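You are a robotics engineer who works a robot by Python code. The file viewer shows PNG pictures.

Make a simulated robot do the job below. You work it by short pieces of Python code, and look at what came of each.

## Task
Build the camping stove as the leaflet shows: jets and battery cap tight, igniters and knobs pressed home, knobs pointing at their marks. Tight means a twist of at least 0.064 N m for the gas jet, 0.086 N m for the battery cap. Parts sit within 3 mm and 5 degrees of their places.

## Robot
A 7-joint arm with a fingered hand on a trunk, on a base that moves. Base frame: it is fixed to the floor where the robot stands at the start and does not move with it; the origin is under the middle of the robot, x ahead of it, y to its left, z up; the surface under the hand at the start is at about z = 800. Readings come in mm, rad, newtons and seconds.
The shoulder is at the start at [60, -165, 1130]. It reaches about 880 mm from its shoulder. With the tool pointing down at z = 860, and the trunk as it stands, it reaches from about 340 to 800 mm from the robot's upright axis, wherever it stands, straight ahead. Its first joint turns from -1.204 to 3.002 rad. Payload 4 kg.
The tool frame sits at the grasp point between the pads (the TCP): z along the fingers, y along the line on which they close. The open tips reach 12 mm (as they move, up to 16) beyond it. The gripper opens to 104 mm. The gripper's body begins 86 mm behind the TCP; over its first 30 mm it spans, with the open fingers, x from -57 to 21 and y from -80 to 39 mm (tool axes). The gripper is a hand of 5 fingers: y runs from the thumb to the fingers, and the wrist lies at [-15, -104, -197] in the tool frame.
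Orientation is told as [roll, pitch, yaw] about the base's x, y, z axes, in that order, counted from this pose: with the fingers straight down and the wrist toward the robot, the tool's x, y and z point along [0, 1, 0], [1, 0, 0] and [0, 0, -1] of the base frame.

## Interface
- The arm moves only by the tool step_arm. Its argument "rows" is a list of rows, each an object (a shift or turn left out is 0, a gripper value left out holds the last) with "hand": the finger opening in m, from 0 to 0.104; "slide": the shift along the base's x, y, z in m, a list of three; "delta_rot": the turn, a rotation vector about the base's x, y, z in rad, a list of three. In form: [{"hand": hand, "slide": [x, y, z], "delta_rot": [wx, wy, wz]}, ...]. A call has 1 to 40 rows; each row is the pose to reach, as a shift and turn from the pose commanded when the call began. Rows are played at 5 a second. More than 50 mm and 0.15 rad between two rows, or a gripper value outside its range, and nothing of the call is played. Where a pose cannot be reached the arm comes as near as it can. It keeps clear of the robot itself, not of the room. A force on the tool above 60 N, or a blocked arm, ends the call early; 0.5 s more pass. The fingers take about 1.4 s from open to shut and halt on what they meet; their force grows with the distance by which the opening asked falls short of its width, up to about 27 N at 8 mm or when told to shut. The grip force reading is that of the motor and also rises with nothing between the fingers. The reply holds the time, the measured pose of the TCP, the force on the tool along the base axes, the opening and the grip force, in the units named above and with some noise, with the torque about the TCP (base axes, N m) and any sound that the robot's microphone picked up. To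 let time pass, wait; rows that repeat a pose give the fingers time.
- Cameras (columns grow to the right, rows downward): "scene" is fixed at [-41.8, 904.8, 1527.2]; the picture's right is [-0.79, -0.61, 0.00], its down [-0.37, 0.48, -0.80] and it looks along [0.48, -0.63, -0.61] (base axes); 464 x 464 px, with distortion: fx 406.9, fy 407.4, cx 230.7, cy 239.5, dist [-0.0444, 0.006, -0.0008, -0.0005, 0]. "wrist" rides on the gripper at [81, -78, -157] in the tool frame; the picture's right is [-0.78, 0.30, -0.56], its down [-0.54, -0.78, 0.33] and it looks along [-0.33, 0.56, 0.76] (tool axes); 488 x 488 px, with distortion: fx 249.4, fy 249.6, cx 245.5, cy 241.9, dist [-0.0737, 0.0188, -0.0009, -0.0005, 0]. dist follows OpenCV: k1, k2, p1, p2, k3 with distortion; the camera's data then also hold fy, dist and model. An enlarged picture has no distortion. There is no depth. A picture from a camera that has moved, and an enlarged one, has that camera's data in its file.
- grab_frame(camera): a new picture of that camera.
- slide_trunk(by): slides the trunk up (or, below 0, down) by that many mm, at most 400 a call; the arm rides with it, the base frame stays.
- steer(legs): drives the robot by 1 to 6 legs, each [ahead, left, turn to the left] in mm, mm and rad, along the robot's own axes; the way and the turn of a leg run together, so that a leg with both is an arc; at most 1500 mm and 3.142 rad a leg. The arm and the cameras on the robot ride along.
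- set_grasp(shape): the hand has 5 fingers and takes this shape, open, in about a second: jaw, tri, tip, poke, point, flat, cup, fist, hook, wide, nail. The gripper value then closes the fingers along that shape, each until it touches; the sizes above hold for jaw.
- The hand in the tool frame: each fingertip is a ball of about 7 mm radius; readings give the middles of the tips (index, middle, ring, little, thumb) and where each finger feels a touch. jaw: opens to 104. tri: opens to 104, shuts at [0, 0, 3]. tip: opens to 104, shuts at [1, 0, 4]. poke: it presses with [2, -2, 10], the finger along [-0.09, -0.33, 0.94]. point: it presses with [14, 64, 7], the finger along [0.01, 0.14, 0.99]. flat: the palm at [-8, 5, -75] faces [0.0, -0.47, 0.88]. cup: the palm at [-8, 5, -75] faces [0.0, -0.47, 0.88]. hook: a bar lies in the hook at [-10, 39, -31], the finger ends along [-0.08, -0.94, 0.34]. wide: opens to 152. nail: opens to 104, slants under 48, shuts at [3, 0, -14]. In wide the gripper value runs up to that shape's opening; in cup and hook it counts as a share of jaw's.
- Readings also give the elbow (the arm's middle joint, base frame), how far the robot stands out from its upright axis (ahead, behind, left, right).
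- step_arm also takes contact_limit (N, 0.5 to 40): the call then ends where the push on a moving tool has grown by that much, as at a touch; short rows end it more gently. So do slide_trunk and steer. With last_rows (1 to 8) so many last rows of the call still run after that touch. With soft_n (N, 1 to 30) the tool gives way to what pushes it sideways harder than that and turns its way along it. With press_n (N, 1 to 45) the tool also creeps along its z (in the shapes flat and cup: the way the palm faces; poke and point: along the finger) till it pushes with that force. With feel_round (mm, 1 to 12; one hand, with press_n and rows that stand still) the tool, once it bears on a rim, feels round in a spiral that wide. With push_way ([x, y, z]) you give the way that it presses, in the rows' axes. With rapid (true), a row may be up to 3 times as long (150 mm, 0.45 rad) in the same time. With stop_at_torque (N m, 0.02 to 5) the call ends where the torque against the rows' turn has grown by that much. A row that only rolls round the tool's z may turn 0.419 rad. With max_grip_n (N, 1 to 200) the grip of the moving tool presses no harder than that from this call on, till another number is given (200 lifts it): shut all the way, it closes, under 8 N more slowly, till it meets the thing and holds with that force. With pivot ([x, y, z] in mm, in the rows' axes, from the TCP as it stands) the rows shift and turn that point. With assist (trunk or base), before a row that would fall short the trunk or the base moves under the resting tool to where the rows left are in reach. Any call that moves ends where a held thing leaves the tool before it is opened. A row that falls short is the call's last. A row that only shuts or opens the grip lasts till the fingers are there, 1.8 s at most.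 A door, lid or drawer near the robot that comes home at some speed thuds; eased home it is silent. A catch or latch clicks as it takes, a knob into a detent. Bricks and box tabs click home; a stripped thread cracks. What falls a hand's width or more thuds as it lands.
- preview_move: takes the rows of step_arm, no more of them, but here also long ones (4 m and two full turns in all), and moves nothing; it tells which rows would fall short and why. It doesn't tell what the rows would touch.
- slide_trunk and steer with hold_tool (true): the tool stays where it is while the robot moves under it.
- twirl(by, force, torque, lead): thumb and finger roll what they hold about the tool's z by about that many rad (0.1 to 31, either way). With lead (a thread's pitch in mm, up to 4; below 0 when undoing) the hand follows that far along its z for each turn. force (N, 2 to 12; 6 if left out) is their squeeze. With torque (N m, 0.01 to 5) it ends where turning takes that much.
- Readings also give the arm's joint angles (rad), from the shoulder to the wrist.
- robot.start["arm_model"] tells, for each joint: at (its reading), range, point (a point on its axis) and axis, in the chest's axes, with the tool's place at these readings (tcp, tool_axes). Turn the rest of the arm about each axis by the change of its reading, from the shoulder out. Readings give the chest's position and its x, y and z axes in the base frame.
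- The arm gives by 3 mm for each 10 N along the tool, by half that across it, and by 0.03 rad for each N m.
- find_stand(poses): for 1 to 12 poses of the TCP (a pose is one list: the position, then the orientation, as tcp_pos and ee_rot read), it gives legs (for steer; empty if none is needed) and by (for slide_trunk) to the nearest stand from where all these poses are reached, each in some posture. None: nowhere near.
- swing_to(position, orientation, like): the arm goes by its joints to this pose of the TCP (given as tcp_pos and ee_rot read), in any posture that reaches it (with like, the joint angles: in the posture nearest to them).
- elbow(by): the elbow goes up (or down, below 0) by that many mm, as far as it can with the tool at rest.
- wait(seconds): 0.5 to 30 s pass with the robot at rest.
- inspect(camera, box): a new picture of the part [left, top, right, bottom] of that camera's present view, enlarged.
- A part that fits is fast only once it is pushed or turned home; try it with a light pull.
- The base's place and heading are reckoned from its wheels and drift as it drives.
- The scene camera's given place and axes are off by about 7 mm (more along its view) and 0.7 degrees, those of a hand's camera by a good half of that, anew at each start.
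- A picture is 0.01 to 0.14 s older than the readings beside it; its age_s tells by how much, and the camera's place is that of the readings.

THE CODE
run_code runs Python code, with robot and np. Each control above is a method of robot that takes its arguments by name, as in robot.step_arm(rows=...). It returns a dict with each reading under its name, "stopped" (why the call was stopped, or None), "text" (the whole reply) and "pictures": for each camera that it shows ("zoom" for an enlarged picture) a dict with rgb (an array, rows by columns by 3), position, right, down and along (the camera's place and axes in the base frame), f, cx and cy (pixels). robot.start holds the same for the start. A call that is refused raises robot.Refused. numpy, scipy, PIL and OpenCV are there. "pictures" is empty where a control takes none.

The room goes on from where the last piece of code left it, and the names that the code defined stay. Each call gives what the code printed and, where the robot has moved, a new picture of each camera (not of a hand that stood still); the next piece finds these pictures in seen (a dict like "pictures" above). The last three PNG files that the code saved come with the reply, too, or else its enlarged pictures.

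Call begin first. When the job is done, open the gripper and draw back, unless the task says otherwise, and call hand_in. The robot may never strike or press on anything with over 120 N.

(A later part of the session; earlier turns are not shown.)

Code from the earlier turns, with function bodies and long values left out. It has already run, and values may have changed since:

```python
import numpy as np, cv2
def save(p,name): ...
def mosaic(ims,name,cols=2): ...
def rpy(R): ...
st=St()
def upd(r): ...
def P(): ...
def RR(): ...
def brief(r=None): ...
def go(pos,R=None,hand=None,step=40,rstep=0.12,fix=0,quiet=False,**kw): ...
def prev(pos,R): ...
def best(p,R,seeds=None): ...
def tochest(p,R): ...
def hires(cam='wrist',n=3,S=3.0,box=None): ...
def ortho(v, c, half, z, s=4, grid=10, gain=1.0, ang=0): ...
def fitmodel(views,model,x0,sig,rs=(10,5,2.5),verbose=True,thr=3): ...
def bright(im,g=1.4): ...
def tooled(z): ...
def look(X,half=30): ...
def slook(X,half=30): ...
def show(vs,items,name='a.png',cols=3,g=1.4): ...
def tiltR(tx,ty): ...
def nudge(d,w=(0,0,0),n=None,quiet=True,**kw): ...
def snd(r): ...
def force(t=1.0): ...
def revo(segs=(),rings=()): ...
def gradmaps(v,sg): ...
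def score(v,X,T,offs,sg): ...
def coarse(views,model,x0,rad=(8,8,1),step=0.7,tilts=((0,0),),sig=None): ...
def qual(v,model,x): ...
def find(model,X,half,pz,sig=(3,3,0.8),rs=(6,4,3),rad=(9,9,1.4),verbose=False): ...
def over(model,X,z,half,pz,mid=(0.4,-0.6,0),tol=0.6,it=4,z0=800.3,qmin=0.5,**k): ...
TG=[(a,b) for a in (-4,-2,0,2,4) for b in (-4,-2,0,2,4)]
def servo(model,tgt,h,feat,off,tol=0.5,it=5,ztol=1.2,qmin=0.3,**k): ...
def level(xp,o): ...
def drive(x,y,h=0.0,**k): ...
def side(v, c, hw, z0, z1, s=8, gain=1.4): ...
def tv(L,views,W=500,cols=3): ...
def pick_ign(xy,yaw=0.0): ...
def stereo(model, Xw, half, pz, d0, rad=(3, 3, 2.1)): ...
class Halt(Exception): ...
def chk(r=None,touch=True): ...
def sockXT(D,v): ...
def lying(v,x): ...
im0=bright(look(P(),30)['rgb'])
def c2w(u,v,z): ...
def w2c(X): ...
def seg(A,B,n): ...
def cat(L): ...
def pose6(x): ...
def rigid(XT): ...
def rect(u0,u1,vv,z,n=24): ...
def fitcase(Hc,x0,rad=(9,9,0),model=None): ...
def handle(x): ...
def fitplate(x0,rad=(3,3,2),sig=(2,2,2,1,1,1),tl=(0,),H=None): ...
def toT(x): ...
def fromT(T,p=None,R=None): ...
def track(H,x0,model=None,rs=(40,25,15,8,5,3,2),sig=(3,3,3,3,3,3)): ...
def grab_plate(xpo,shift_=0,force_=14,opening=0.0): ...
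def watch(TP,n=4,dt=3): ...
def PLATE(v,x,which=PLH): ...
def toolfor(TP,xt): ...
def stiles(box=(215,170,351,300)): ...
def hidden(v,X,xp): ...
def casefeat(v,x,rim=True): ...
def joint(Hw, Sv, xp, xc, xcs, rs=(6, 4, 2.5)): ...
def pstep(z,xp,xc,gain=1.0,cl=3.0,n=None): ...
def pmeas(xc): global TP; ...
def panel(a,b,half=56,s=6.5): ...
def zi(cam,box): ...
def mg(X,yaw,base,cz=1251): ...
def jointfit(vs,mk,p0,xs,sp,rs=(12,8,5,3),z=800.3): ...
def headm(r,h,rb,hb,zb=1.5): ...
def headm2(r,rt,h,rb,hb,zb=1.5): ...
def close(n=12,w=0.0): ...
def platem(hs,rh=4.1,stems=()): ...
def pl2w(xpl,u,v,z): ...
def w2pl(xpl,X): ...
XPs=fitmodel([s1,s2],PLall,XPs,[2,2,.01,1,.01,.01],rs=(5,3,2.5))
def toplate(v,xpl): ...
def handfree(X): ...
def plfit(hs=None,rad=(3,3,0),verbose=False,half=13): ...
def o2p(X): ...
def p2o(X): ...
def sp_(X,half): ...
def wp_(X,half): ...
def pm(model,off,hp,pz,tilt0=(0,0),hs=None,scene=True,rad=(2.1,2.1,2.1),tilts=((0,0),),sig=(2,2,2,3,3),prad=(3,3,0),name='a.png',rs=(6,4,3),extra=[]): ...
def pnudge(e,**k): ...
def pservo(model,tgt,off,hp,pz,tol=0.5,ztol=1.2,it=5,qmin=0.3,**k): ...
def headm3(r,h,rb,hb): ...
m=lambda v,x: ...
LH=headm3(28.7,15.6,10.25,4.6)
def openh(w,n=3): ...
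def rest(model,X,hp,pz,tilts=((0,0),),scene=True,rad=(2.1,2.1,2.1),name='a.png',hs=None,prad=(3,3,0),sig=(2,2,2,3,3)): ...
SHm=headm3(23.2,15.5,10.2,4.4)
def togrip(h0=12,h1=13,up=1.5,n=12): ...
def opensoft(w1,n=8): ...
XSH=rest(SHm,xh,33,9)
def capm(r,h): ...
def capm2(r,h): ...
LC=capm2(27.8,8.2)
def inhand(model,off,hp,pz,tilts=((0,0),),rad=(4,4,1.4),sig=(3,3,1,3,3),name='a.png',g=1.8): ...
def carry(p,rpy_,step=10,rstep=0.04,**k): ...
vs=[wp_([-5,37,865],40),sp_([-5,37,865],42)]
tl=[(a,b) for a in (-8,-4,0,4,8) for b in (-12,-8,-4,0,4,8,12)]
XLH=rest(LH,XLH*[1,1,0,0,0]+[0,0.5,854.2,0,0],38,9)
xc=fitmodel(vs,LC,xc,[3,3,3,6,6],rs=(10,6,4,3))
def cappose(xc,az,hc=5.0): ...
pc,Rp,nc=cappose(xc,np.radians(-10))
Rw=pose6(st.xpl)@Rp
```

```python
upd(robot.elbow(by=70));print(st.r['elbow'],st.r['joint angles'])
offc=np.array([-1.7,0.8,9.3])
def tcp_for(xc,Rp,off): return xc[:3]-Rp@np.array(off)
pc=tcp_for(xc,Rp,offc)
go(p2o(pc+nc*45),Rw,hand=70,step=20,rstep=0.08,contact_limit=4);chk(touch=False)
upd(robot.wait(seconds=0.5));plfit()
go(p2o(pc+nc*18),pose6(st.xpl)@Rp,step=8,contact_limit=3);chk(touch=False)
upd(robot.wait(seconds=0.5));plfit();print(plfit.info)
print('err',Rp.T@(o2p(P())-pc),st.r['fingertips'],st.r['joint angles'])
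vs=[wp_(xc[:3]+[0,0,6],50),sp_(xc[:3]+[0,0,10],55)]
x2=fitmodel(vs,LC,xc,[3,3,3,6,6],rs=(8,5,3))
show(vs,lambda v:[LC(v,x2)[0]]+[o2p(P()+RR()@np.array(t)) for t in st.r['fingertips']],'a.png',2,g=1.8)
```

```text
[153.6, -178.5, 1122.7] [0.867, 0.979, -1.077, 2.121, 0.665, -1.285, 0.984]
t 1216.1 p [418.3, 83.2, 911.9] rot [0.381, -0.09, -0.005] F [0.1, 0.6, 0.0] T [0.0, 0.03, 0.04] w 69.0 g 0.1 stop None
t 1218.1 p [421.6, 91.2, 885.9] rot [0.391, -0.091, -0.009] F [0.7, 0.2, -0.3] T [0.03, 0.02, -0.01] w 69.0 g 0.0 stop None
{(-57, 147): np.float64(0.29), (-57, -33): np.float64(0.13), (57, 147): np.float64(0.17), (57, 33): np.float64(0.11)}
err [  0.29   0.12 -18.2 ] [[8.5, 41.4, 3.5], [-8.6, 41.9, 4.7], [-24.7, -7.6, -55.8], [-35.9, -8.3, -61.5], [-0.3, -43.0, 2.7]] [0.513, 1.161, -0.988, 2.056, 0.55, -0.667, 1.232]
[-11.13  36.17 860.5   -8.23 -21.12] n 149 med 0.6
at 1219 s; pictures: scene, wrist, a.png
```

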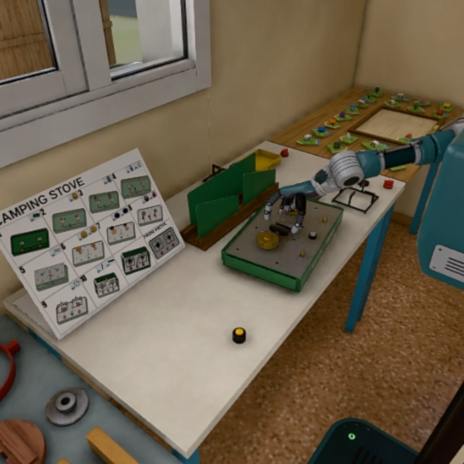

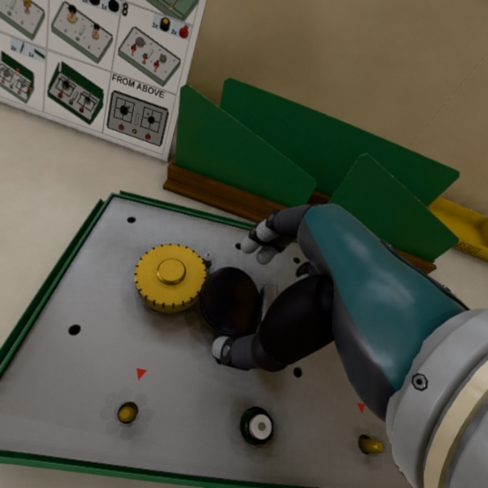

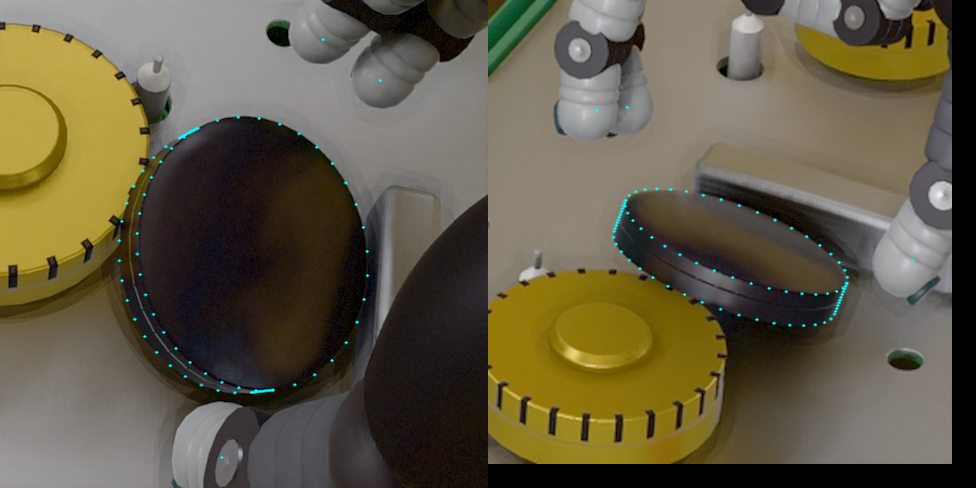

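```python
xc=(xc+x2)/2;pc=tcp_for(xc,Rp,offc)
pnudge(pc-o2p(P()),contact_limit=2.5,n=6);chk(touch=False)
upd(robot.wait(seconds=0.5));plfit();e=pc-o2p(P());print('err',Rp.T@-e)
if np.linalg.norm(e)>0.9:
    pnudge(e,contact_limit=2.5);upd(robot.wait(seconds=0.5));plfit();print('err',Rp.T@(o2p(P())-pc))
close(10);upd(robot.step_arm(rows=[{'hand':0.0}]*3));print(st.r['touch'],force())
vs=[wp_(xc[:3]+[0,0,6],42),sp_(xc[:3]+[0,0,6],45)]
x2=fitmodel(vs,LC,xc,[3,3,3,6,6],rs=(8,5,3))
show(vs,[],'a.png',2,g=1.8)
```

```text
err [-1.23 -0.51  0.88]
err [-0.35  0.83 -0.23]
t 1224.2 p [423.1, 97.3, 869.8] rot [0.392, -0.091, -0.008] F [-0.1, 0.2, -0.2] T [0.02, -0.02, -0.01] w 48.5 g 10.8 stop None
   [[6.5, 25.6, 4.0], [-8.2, 28.0, 3.9], None, None, [0.4, -28.2, 3.6]] [[9.2, 30.1, 3.7], [-10.1, 32.2, 3.1], [-25.1, -5.6, -62.7], [-35.6, -7.9, -67.1], [0.8, -33.0, 2.7]]
[[6.4, 26.1, 4.3], [-8.0, 26.7, 4.6], None, None, [0.3, -27.5, 2.7]] [0.2  0.66 0.32]
[-10.45  35.82 860.14  -7.29 -21.07] n 111 med 0.5
at 1226 s; pictures: scene, wrist, a.png
```

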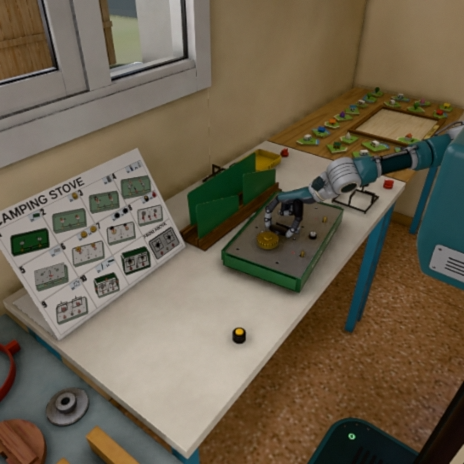

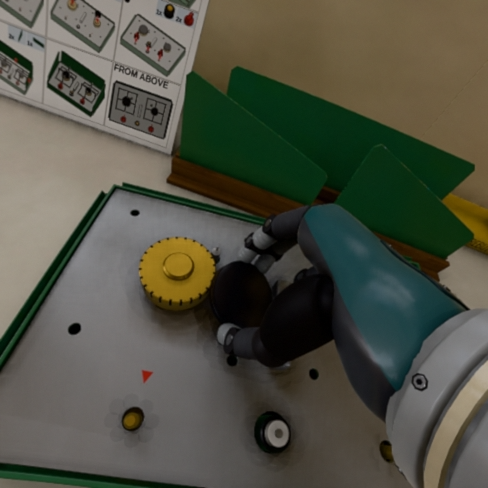

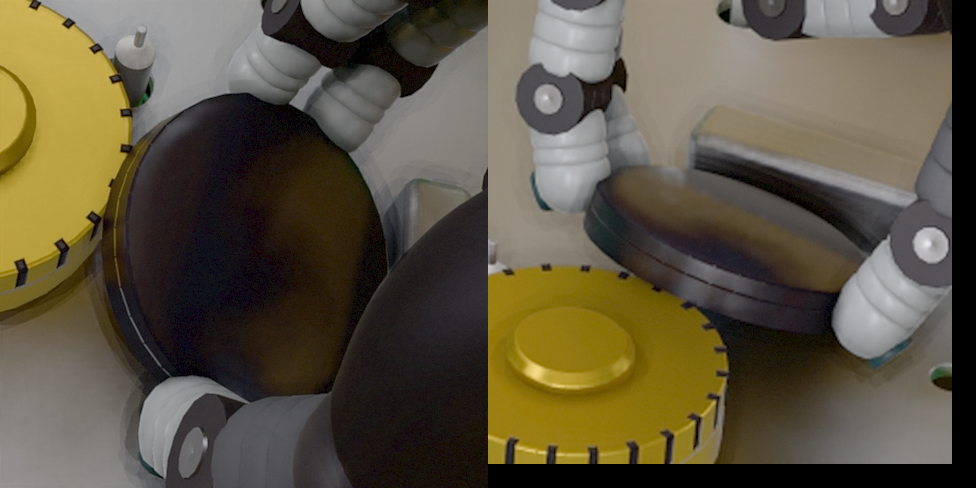

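```python
nudge([0,0.5,10],n=4,contact_limit=4,quiet=False);chk();print(force(),st.r['touch'],st.r['width'])
nudge([0,0,20]);chk()
carry(p2o([-5,70,897]),[0,0,0.5],step=12,rstep=0.08)
bossL=XLH[:3]+[0,0,20.2]
tgtL=np.array([-1.4,89.0,bossL[2]])
xh,oh=pm(LC,offc,38,4,tilts=TG)
```

```text
t 1227.1 p [424.0, 97.7, 879.0] rot [0.392, -0.089, -0.008] F [-0.6, 1.1, -1.0] T [0.04, -0.05, 0.02] w 48.3 g 10.5 stop None
[-0.07  0.15 -1.01] [[7.2, 26.6, 4.5], [-7.9, 26.9, 5.2], None, None, [0.8, -27.8, 2.7]] 48.3
t 1231.1 p [424.0, 136.7, 897.5] rot [0.007, -0.003, 0.5] F [0.8, -0.3, -0.9] T [0.01, -0.01, 0.02] w 48.3 g 10.4 stop None
    [[7.2, 26.1, 3.8], [-7.3, 26.9, 3.8], None, None, [-0.1, -27.4, 3.1]]
  part [ -3.84  70.31 886.86   1.53  -1.83] in tool [-1.66  0.72 10.74] F [-0.34, -0.01, -0.85] q [0.6  0.68] holes [0.12 0.15 0.15 0.13]
at 1232 s; pictures: scene, wrist, a.png
```

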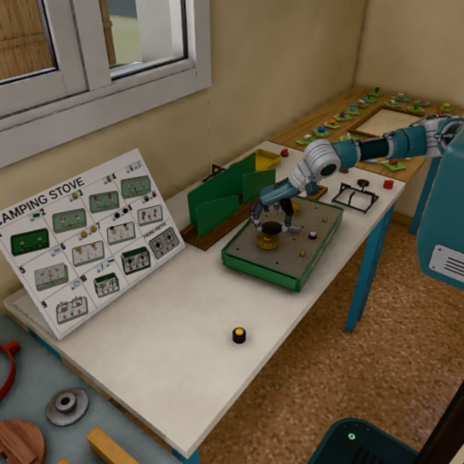

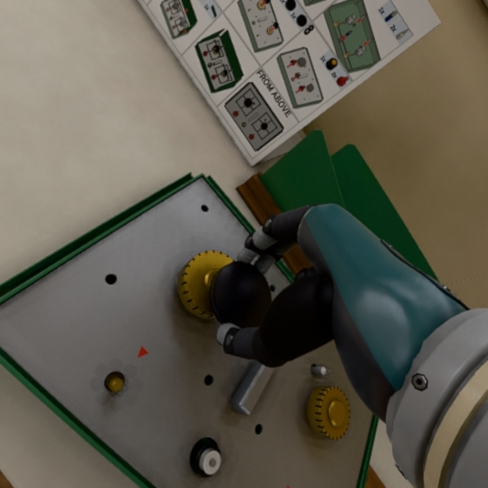

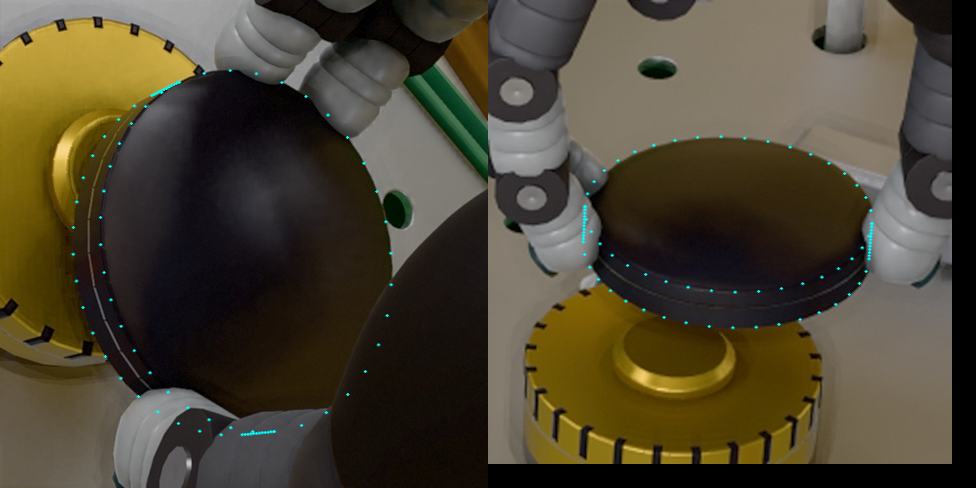

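```python
pnudge(tgtL+[0,0,4]-xh[:3],contact_limit=4);chk()
xh,oh=pservo(LC,tgtL+[0,0,2],oh,38,4,tol=0.6,tilt0=xh[3:],it=3)
r=nudge([0,0,-9],n=7,contact_limit=2.5,quiet=False)
xh,oh=pm(LC,oh,38,4,tilt0=xh[3:]);print(st.r.get('touch'),XLH[2]+15.6)
```

```text
part [  0.29  88.12 878.02   1.24  -2.26] in tool [-2.17  1.26 11.52] F [0.06, -0.09, -0.81] q [0.66 0.66] holes [0.09 0.16 0.12 0.19]
  part [ -2.19  88.42 877.03   1.07  -2.23] in tool [-2.07  1.18 11.36] F [0.03, 0.11, -0.86] q [0.64 0.6 ] holes [0.07 0.17 0.11 0.19]
  part [ -0.64  88.61 876.81   0.64  -3.03] in tool [-2.19  1.47 11.78] F [0.22, -0.1, -0.96] q [0.61 0.62] holes [0.08 0.18 0.1  0.16]
t 1237.3 p [422.9, 155.3, 881.4] rot [0.007, -0.003, 0.497] F [0.2, 0.4, 0.1] T [-0.02, 0.03, 0.02] w 48.1 g 10.5 stop stopped in row 6: the force on the tool changed by as much as was asked; the commanded pose now lies on the row's line, as far along as the tool got
  part [  0.66  89.39 869.54  -0.68  -3.36] in tool [-1.83  1.72 12.13] F [0.03, -0.13, -0.38] q [0.56 0.55] holes [0.07 0.18 0.13 0.19]
[[7.3, 26.0, 3.8], [-8.1, 26.0, 4.9], None, None, [1.6, -28.2, 3.1]] 869.9243393961367
at 1238 s; pictures: scene, wrist, a.png
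```

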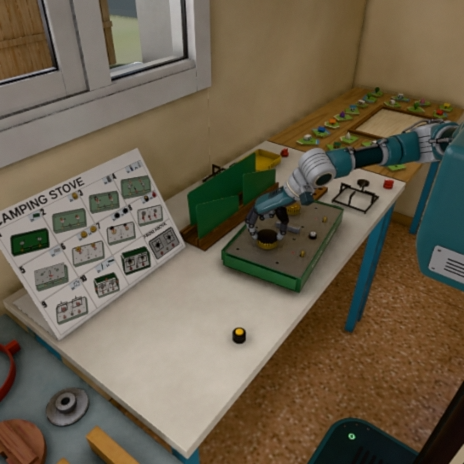

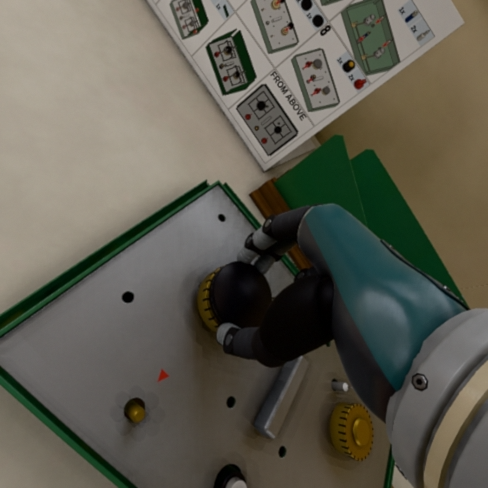

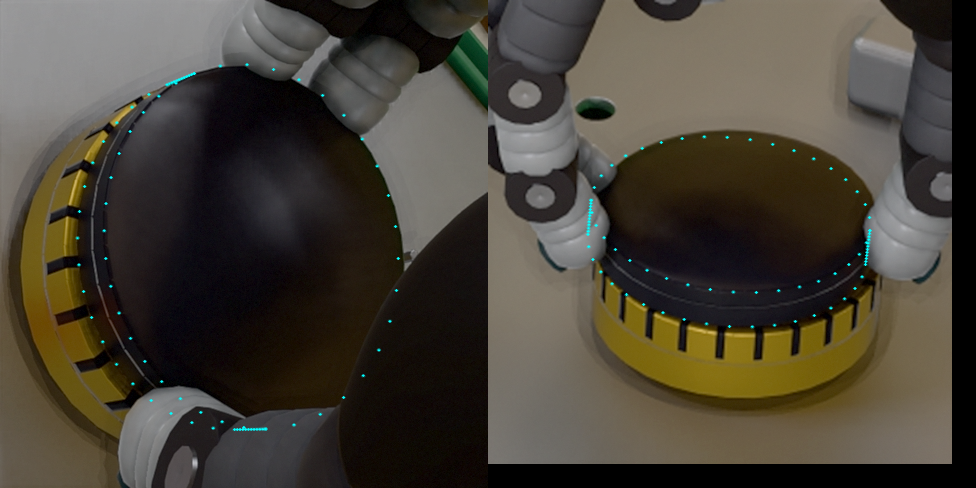

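```python
nudge([0,0,-1.0],n=2);print(force(0.5))
opensoft(66)
nudge([0,0,35],contact_limit=4,quiet=False)
XLC=rest(LC,[-1,89,869.8],38,2)
XLH2=fitmodel(rest.vs,revo(segs=[(28.7,0,14,'sb')]),XLH,[2,2,.5,.3,.3],rs=(6,4,3))
```

```text
[ 0.45 -0.23 -0.21]
t 1241.3 p [422.4, 155.3, 880.6] rot [0.009, -0.003, 0.497] F [0.2, 0.2, 0.3] T [0.01, -0.03, 0.01] w 66.7 g 0.0 stop None
t 1243.1 p [420.9, 154.7, 914.5] rot [0.007, -0.003, 0.497] F [0.0, 0.2, -0.6] T [0.02, 0.01, 0.02] w 66.4 g 0.0 stop None
  rest [ -2.02  89.5  870.1   -0.35   0.2 ] q [0.45, 0.86]
[ -1.66  88.86 854.31  -0.27   0.87] n 69 med 0.65
at 1244 s; pictures: scene, wrist, a.png
```

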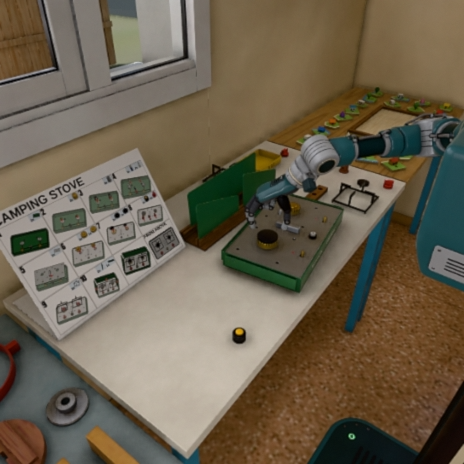

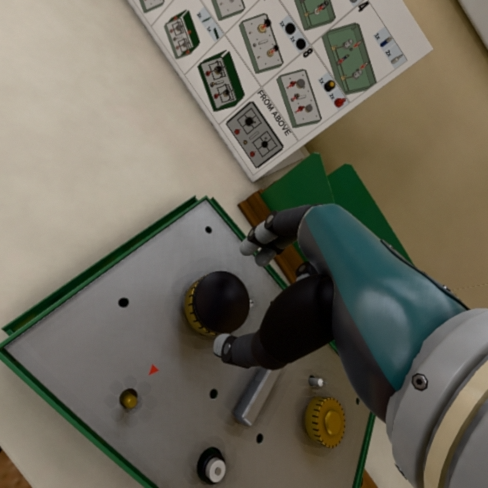

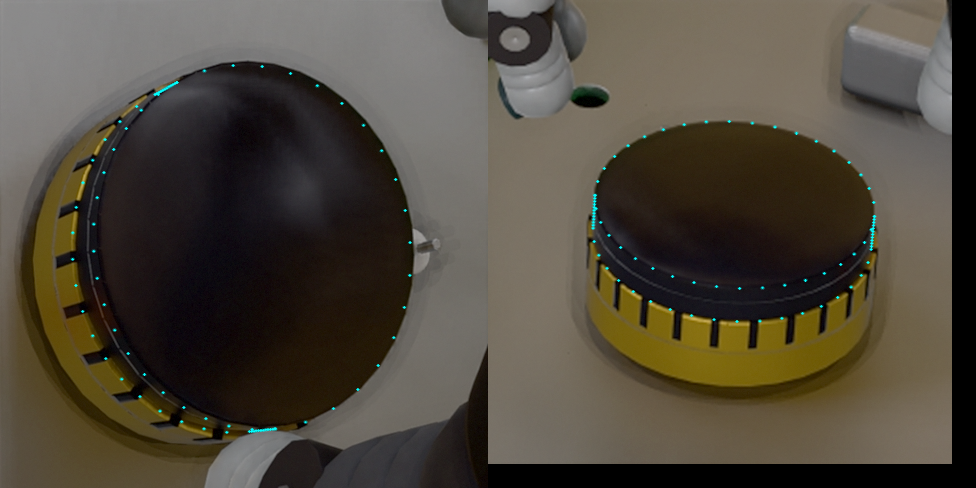

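```python
go([440,100,960],[0,0,0.2],quiet=True)
drive(-70,80)
go([452,-24,915],[0,0,0.0]);print(st.r['elbow'],st.r['joint angles'])
st.xpl=np.r_[XPs[:3]+[6,2,-1.5],9.2,0,0]
upd(robot.wait(seconds=0.5));plfit(rad=(10,10,0),verbose=True);print(plfit.info)
XSH=rest(SHm,XSH,33,9);xplR=st.xpl.copy()
go([400,-300,930],[0,0,0.0],quiet=True)
go([380,-412,880],[0,0,0.0],hand=62);print(st.r['elbow'],st.r['joint angles'])
SC=capm2(22.3,8.2)
XS=find(SC,[380,-404,799.5],36,4,rad=(12,12,0),sig=(3,3,.01));print(XS,find.q);v1=find.v
v3=slook([371,-408,804],36)
xs=[XS,coarse([v3],SC,[371,-408,800],(8,8,0))]
x=jointfit([v1,v3],capm2,[22.3,8.2],xs,[2,.5],rs=(8,5,4,3),z=799.7)
```

```text
base [-72.6, 77.0, 0.001] None [443.2, -77.4, 961.0]
t 1247.8 p [451.4, -21.0, 916.3] rot [-0.008, -0.001, 0.0] F [0.3, 0.6, 0.8] T [0.01, 0.0, 0.02] w 66.4 g 0.1 stop None
[189.9, -314.8, 1090.9] [0.864, 0.787, -1.152, 2.039, 0.501, -1.403, 1.143]
[441.96  68.34 847.81   9.61  -0.17  -0.25] n 235 med 1.01
{(-57, 33): np.float64(0.06), (-57, -33): np.float64(0.17), (-57, -147): np.float64(0.08), (57, 33): np.float64(0.11), (57, -33): np.float64(0.11)}
  rest [ -0.6  -90.13 853.88  -0.54  -0.08] q [0.75, 0.8]
t 1252.8 p [377.9, -412.5, 882.3] rot [-0.003, 0.002, -0.005] F [0.2, 0.8, -0.3] T [0.02, -0.03, 0.0] w 62.5 g 0.0 stop None
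[-0.6, -423.9, 1253.1] [0.572, 1.623, -1.131, 1.689, 1.377, -0.374, 0.232]
[ 389.46 -406.03  799.5 ] 0.575
[  21.87    8.26  388.95 -405.79  375.66 -409.02] n 154 med 0.25
at 1253 s; pictures: scene, wrist, a.png
```

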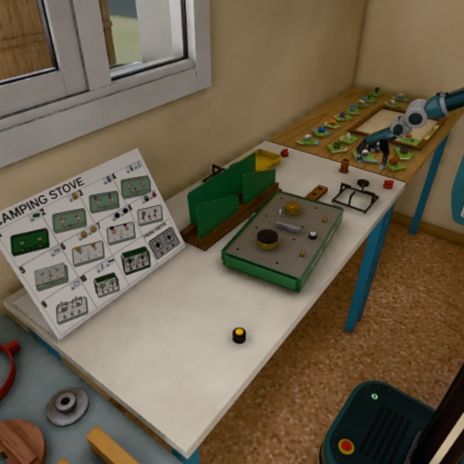

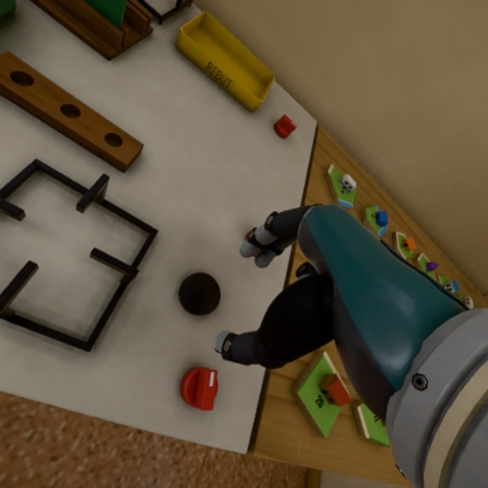

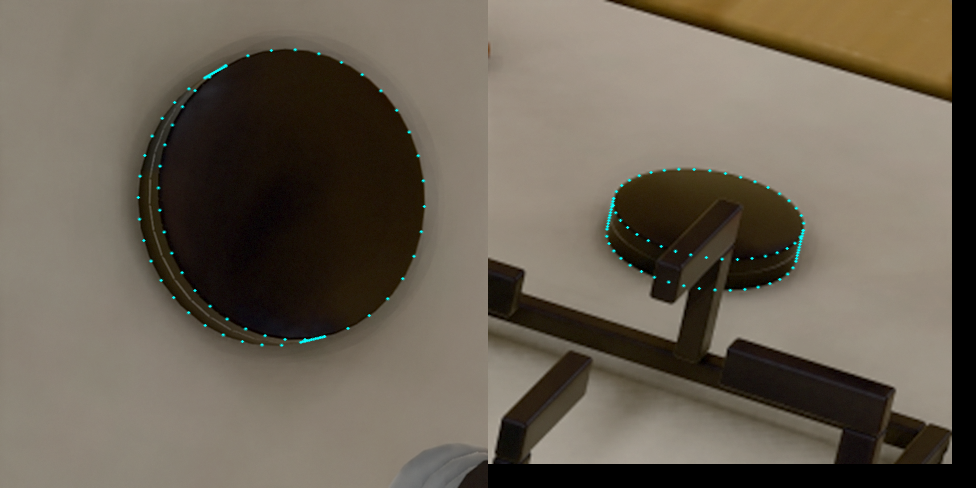

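```python
SC=capm2(21.9,8.2)
go([389,-405.8,835],[0,-0.02,0.0],hand=58,contact_limit=5);chk(touch=False)
XS=over(SC,[389,-405.8,799.5],28,32,4,mid=(0,-0.3,0),z0=799.5,it=3)
r=nudge([0,0,-9],contact_limit=3);chk(touch=False)
r=nudge([0,0,-11],n=8,contact_limit=2.5,quiet=False)
r=upd(robot.step_arm(rows=[{}]*4,press_n=2.5));brief();print(r['fingertips'],r.get('touch'))
r=upd(robot.step_arm(rows=[{'hand':0.0}]*5,press_n=2.5,max_grip_n=8));brief();print(r['fingertips'],r.get('touch'))
r=upd(robot.step_arm(rows=[{}]*15,press_n=9));brief();print(r['fingertips'],r.get('touch'),r['mean force'])
save(dict(rgb=bright(look(P()+[0,0,-5],40)['rgb'],1.8)),'a.png')
```

```text
t 1255.8 p [387.9, -404.2, 834.6] rot [0.001, -0.019, -0.003] F [-0.2, 0.1, -0.5] T [0.02, -0.01, 0.04] w 58.9 g 0.0 stop None
  part [ 388.84 -404.77  799.59] q 0.88 e [ 1.14 -0.67 -7.2 ]
  part [ 388.98 -406.8   800.09] q 0.91 e [-0.82 -0.4   1.3 ]
  part [ 389.7  -406.59  799.83] q 0.89 e [-0.1  -0.09 -0.26]
t 1261.3 p [391.3, -405.7, 812.6] rot [0.0, -0.016, -0.003] F [-0.2, 0.4, -0.1] T [0.02, -0.01, 0.0] w 58.9 g 0.1 stop stopped in row 7: the force on the tool changed by as much as was asked; the commanded pose now lies on the row's line, as far along as the tool got
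t 1262.6 p [390.8, -405.9, 812.2] rot [0.0, -0.014, -0.003] F [-0.5, -1.0, 2.0] T [0.01, 0.09, 0.02] w 59.2 g 0.2 stop None
[[7.7, 36.4, 4.4], [-9.1, 36.0, 3.8], [-25.1, -7.3, -55.9], [-35.9, -7.8, -61.6], [-1.3, -37.3, 3.3]] [None, None, None, None, [3.2, -42.5, 12.6]]
t 1264.8 p [390.6, -406.0, 812.2] rot [0.0, -0.016, -0.003] F [-0.4, 0.4, 1.9] T [0.02, 0.05, 0.0] w 36.3 g 7.9 stop None
[[8.3, 21.3, 3.4], [-9.4, 22.2, 4.5], [-24.5, -6.9, -62.3], [-36.3, -6.8, -67.8], [-0.7, -31.0, 2.8]] [[7.0, 17.4, 3.4], [-6.8, 17.6, 4.2], None, None, [0.5, -26.8, 5.2]]
t 1268.0 p [390.8, -406.0, 811.9] rot [0.002, -0.013, -0.003] F [-0.6, -0.6, 8.1] T [0.03, 0.24, 0.01] w 36.0 g 7.6 stop None
[[8.6, 22.5, 4.2], [-9.0, 23.0, 2.8], [-24.3, -5.1, -65.8], [-37.3, -4.7, -71.0], [-0.7, -31.0, 2.8]] [[5.4, 17.1, 3.6], [-7.1, 16.7, 4.3], None, None, [1.3, -29.4, 7.4]] [-1.03, -0.02, 8.25]
at 1268 s; pictures: scene, wrist, a.png
```

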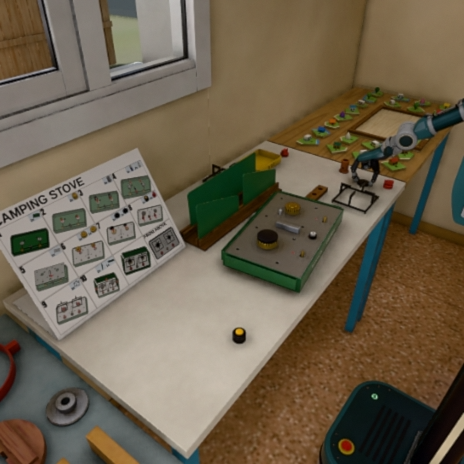

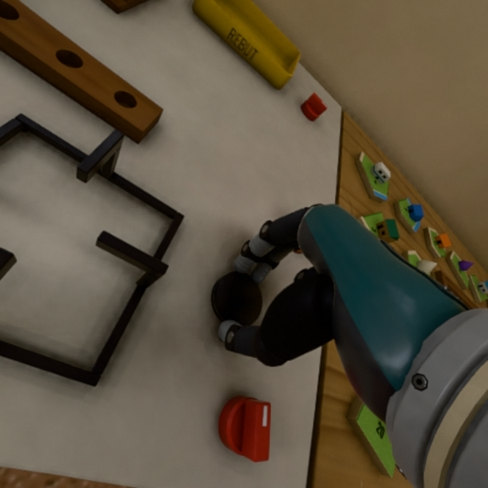

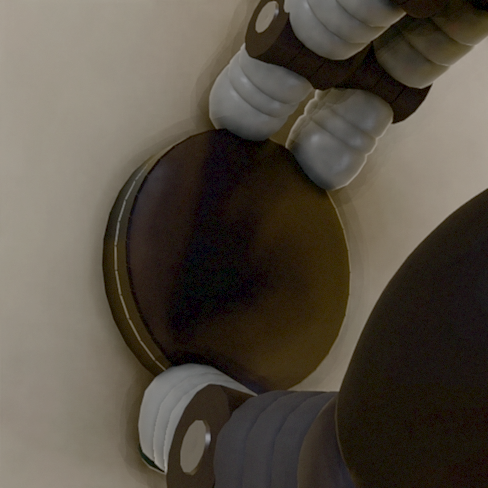

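```python
def capgrip(pitch=0.018,n=8):
    r=upd(robot.step_arm(rows=[{}]*4,press_n=3));brief();print(r.get('touch'))
    r=upd(robot.step_arm(rows=[{'hand':0.0}]*5,press_n=3,max_grip_n=n));brief();print(r['fingertips'],r.get('touch'))
    r=upd(robot.step_arm(rows=[{}]*12,press_n=9));brief();print(r['fingertips'],r.get('touch'),r['mean force'])
nudge([0,0,2.5]);opensoft(52,5);nudge([0,0,3])
go(P()+[-2.5,0,0],[0,0.018,0],quiet=True)
nudge([0,0,-6],n=6,contact_limit=2.5,quiet=False)
capgrip()
z0=P()[2];nudge([0,0,6.5],n=2,quiet=False)
for i in range(6):
    r=upd(robot.wait(seconds=2));print(r['time'],r['tcp_pos'][2],r['width'],r['mean force'][2],r.get('touch'),r['stopped'])
    if i in (0,5): 
        globals()['im%d'%i]=bright(look(P()+[0,0,-5],34)['rgb'],1.8)
mosaic([im0,im5],'a.png')
```

```text
t 1271.2 p [390.7, -407.2, 812.2] rot [0.003, -0.012, -0.003] F [-0.5, 0.2, 0.4] T [-0.01, 0.01, 0.02] w 52.8 g 0.0 stop None
t 1273.8 p [389.7, -407.1, 813.3] rot [0.005, 0.019, 0.007] F [0.4, 0.8, 0.4] T [0.03, -0.03, 0.02] w 52.6 g 0.0 stop stopped in row 4: the force on the tool changed by as much as was asked; the commanded pose now lies on the row's line, as far along as the tool got
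t 1274.7 p [389.6, -407.1, 812.9] rot [0.001, 0.017, 0.007] F [-0.2, 0.2, 3.5] T [-0.06, -0.06, 0.01] w 51.8 g 0.0 stop None
[None, [-12.2, 31.4, 11.8], None, None, None]
t 1276.6 p [389.7, -407.0, 812.8] rot [0.003, 0.018, 0.007] F [1.5, 1.0, 2.9] T [-0.01, -0.05, 0.0] w 38.0 g 8.2 stop None
[[9.2, 25.9, 3.6], [-9.4, 24.2, 4.1], [-24.4, -5.3, -62.7], [-36.1, -6.9, -68.1], [-0.7, -26.7, 3.0]] [[7.9, 21.0, 5.9], [-8.8, 21.2, 6.0], None, None, [0.1, -21.0, 4.1]]
t 1279.2 p [390.1, -407.5, 811.1] rot [0.002, 0.008, 0.007] F [0.6, 0.2, 9.5] T [0.0, -0.17, -0.04] w 38.0 g 8.5 stop None
[[8.5, 25.2, 4.0], [-9.4, 24.2, 4.1], [-25.0, -4.5, -64.8], [-37.1, -5.5, -69.7], [-0.7, -26.7, 3.0]] [[8.9, 22.6, 7.9], [-9.4, 21.6, 6.6], None, None, [0.1, -21.8, 3.1]] [0.4, 0.06, 8.42]
t 1280.1 p [388.2, -406.4, 815.8] rot [0.003, 0.02, 0.006] F [-0.4, 0.1, 2.0] T [0.0, 0.07, -0.02] w 37.3 g 8.0 stop None
1282.1 816.0 36.4 3.75 [[6.9, 19.1, 4.0], [-6.4, 18.7, 4.5], None, None, [0.2, -22.0, 7.3]] None
1284.1 816.0 36.4 3.52 [[6.3, 18.4, 3.0], [-7.9, 19.6, 4.1], None, None, [0.3, -21.9, 7.8]] None
1286.1 816.0 36.4 3.47 [[6.1, 19.3, 4.3], [-7.0, 19.7, 3.9], None, None, [-0.6, -22.2, 6.7]] None
1288.1 816.0 36.4 3.69 [[6.3, 19.0, 4.3], [-7.2, 18.3, 4.4], None, None, [0.8, -22.2, 7.3]] None
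1290.1 816.0 36.4 3.73 [[6.0, 20.0, 3.8], [-7.2, 19.0, 3.8], None, None, [0.1, -22.2, 7.6]] None
1292.1 816.0 36.4 3.68 [[6.8, 18.4, 2.9], [-7.4, 18.4, 3.6], None, None, [-0.3, -21.9, 7.2]] None
at 1292 s; pictures: scene, wrist, a.png
```

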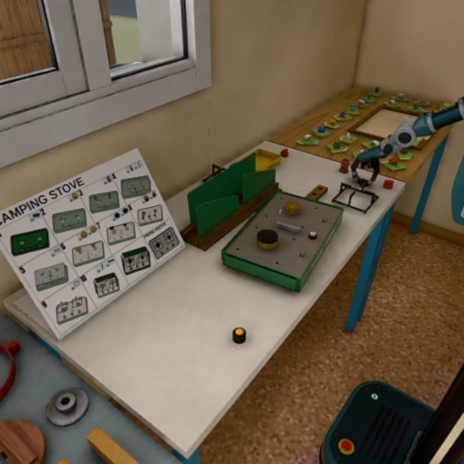

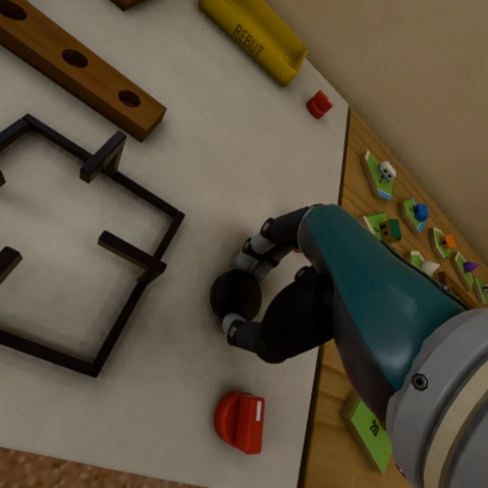

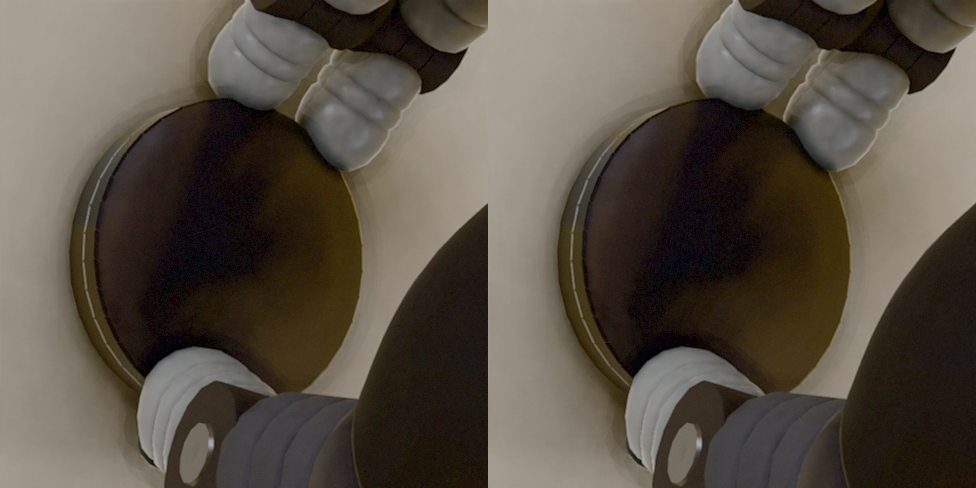

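```python
opensoft(56,6);nudge([0,0,20])
go([345,-420,880],[0,0,0]);upd(robot.wait(seconds=0.5))
Hs=tooled(hires())
mosaic([ortho(Hs,(330,-395),(110,110),800,s=4,grid=20,gain=1.4)],'a.png',1)
```

```text
t 1294.4 p [388.3, -406.4, 813.8] rot [0.001, 0.022, 0.005] F [-0.3, 0.5, -0.2] T [-0.02, 0.0, 0.03] w 55.2 g 0.1 stop None
t 1296.4 p [342.9, -421.6, 879.6] rot [-0.002, 0.002, 0.001] F [-0.1, 0.5, -0.3] T [-0.01, -0.02, -0.01] w 55.2 g 0.1 stop None
at 1297 s; pictures: scene, wrist, a.png
```

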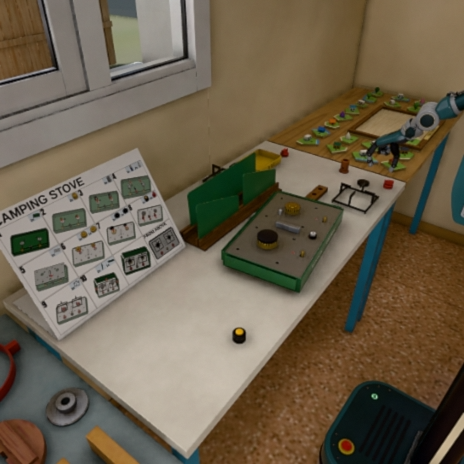

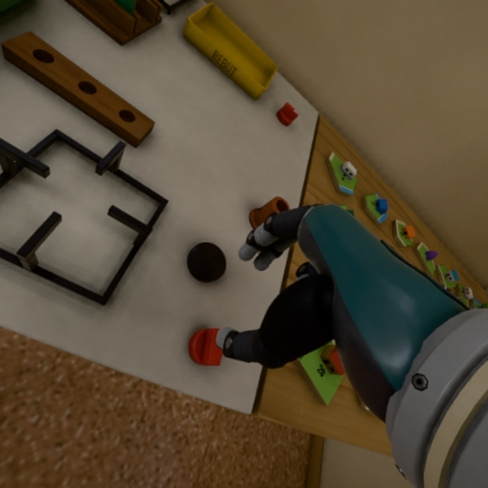

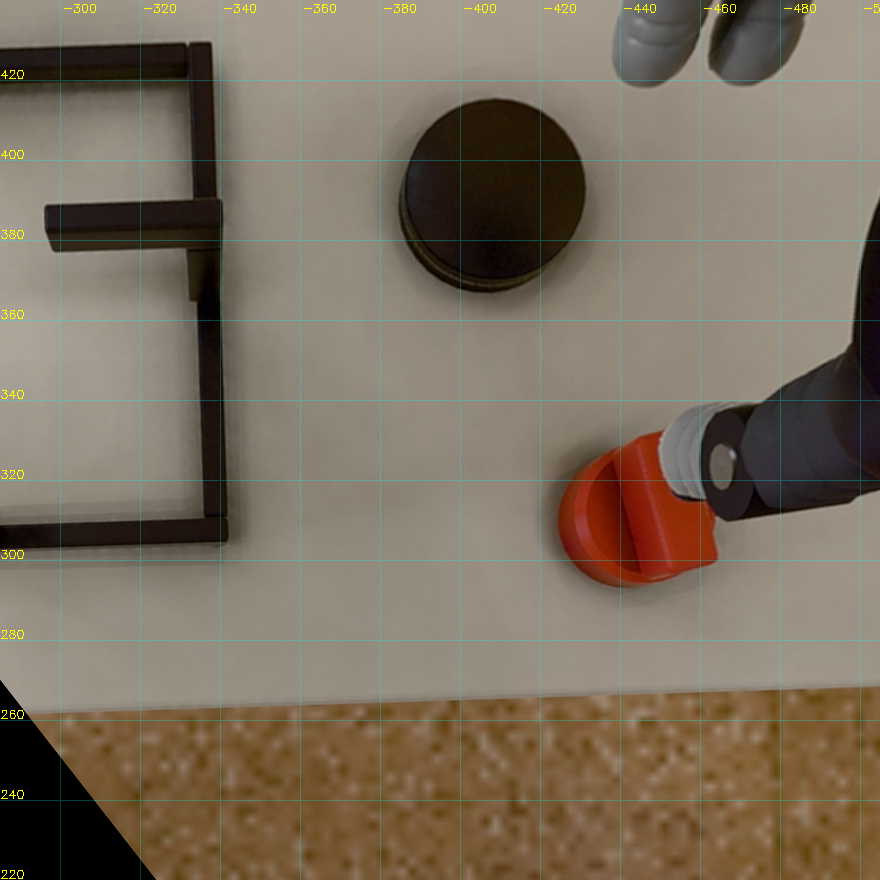

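```python
go([389,-406.5,835],[0,0.005,0.0],hand=54,contact_limit=5);chk(touch=False)
XS=over(SC,[389,-406.5,799.5],28,32,4,mid=(0,-0.3,0),z0=799.5,it=2)
r=nudge([0,0,-9],contact_limit=3);chk(touch=False)
r=nudge([0,0,-11],n=8,contact_limit=2.5,quiet=False)
r=upd(robot.step_arm(rows=[{'hand':0.0}]*6,press_n=2,max_grip_n=5));brief();print(r['fingertips'],r.get('touch'))
def drag(d,n):
    d=np.array(d,float);r=upd(robot.step_arm(rows=[{'slide':(d*i/n/1000).tolist()} for i in range(1,n+1)],press_n=2));snd(r);brief();print(r.get('touch'))
drag([352-P()[0],-384-P()[1],0],10);chk()
drag([310-P()[0],-384-P()[1],0],10);chk()
upd(robot.wait(seconds=0.5));Hs=tooled(hires())
mosaic([ortho(Hs,(300,-385),(60,70),800,s=6,grid=10,gain=1.5)],'a.png',1)
xh,oh=inhand(SC,[0,-1,12],32,4,sig=(3,3,.3,.1,.1),rad=(4,4,0),name='b.png');print(xh)
```

```text
t 1299.9 p [388.2, -408.0, 834.7] rot [0.002, 0.004, -0.005] F [0.6, 0.7, -0.3] T [-0.01, 0.01, 0.01] w 54.1 g 0.0 stop None
  part [ 387.67 -407.26  799.88] q 0.95 e [-0.13  0.83 -7.02]
  part [ 388.96 -406.74  798.91] q 0.86 e [-0.44 -2.25 -0.09]
t 1304.6 p [390.6, -402.4, 811.0] rot [0.004, 0.004, -0.005] F [0.1, 0.4, 1.5] T [0.0, -0.02, -0.03] w 54.0 g 0.1 stop stopped in row 8: the force on the tool changed by as much as was asked; the commanded pose now lies on the row's line, as far along as the tool got
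t 1307.3 p [391.2, -401.7, 811.9] rot [0.002, 0.004, -0.005] F [0.6, -0.7, 1.9] T [-0.03, 0.0, 0.04] w 36.1 g 4.9 stop None
[[8.6, 22.1, 4.3], [-7.3, 26.4, 4.2], [-24.6, -5.2, -63.1], [-37.4, -5.6, -68.9], [0.6, -29.2, 2.3]] [[6.0, 18.1, 4.2], [-8.9, 21.8, 6.7], None, None, [-1.2, -24.4, 5.0]]
t 1309.9 p [351.3, -385.3, 811.0] rot [-0.002, 0.001, -0.007] F [0.4, -0.5, 1.1] T [-0.05, -0.06, 0.0] w 37.2 g 3.9 stop None
[[6.5, 16.8, 3.9], [-9.1, 22.0, 7.1], None, None, [-2.1, -22.2, 3.6]]
t 1312.4 p [309.5, -382.1, 811.3] rot [-0.002, 0.003, -0.007] F [0.4, 0.8, 1.4] T [-0.04, -0.03, 0.01] w 37.0 g 3.4 stop None
[[5.8, 17.4, 4.4], [-9.2, 22.2, 7.2], None, None, [-2.5, -23.4, 4.5]]
  in hand [-3.41  2.   12.16] tilt [-0.03 -0.04] q 0.64 F [0.41, -0.47, 1.45] [[6.3, 17.7, 3.9], [-8.0, 20.8, 5.8], None, None, [-1.9, -22.8, 4.1]]
[ 311.44 -385.55  799.14   -0.03   -0.04]
at 1313 s; pictures: scene, wrist, a.png, b.png
```

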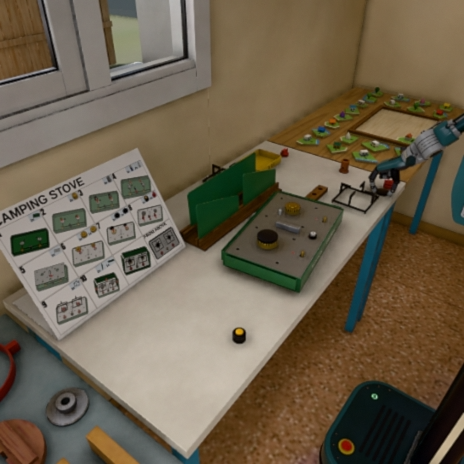

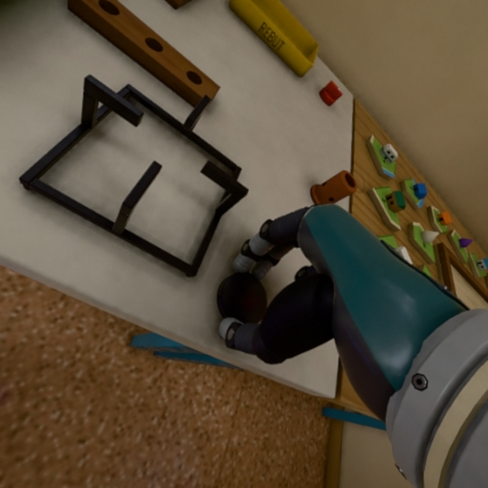

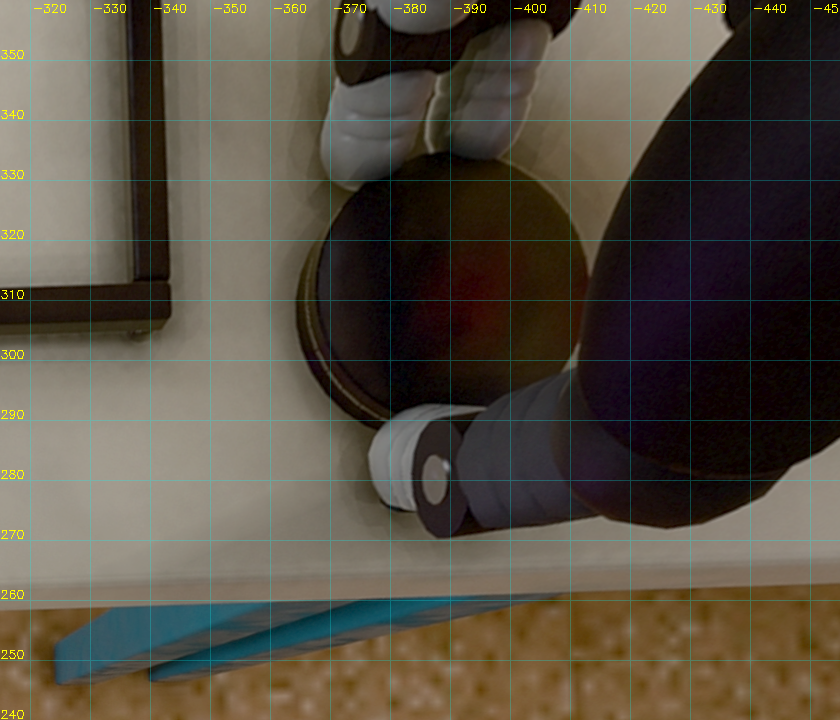

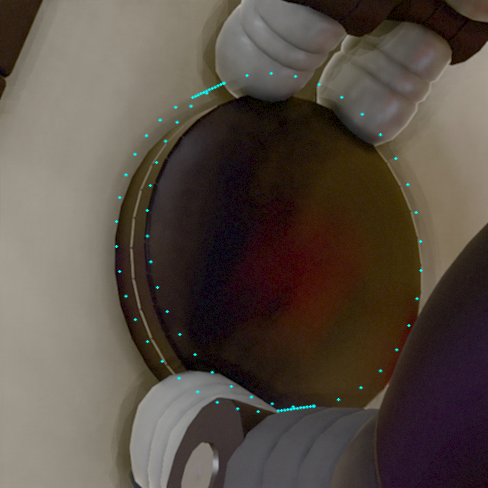

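```python
drag([-24.5,0,0],8);chk()
nudge([0,0,1]);opensoft(54,6);nudge([0,0,17])
upd(robot.wait(seconds=0.5));Hs=tooled(hires())
mosaic([ortho(Hs,(290,-385),(50,70),800,s=6,grid=10,gain=1.5)],'a.png',1)
XS=find(SC,[285,-386,799.5],32,4,sig=(3,3,.3));print(XS,find.q,P())
```

```text
t 1315.5 p [284.4, -383.1, 811.7] rot [0.003, 0.002, -0.005] F [0.4, 0.5, 2.2] T [0.03, -0.05, 0.02] w 35.4 g 3.8 stop None
[[9.0, 19.2, 8.6], [-8.0, 20.6, 4.2], None, None, [-0.8, -23.2, 3.6]]
t 1319.3 p [285.8, -384.5, 812.3] rot [0.002, 0.004, -0.007] F [-1.0, 0.3, 1.4] T [0.0, -0.06, -0.02] w 54.2 g 0.0 stop None
[ 283.13 -387.02  799.58] 0.8 [ 285.8 -384.2  829.3]
at 1321 s; pictures: scene, wrist, a.png
```

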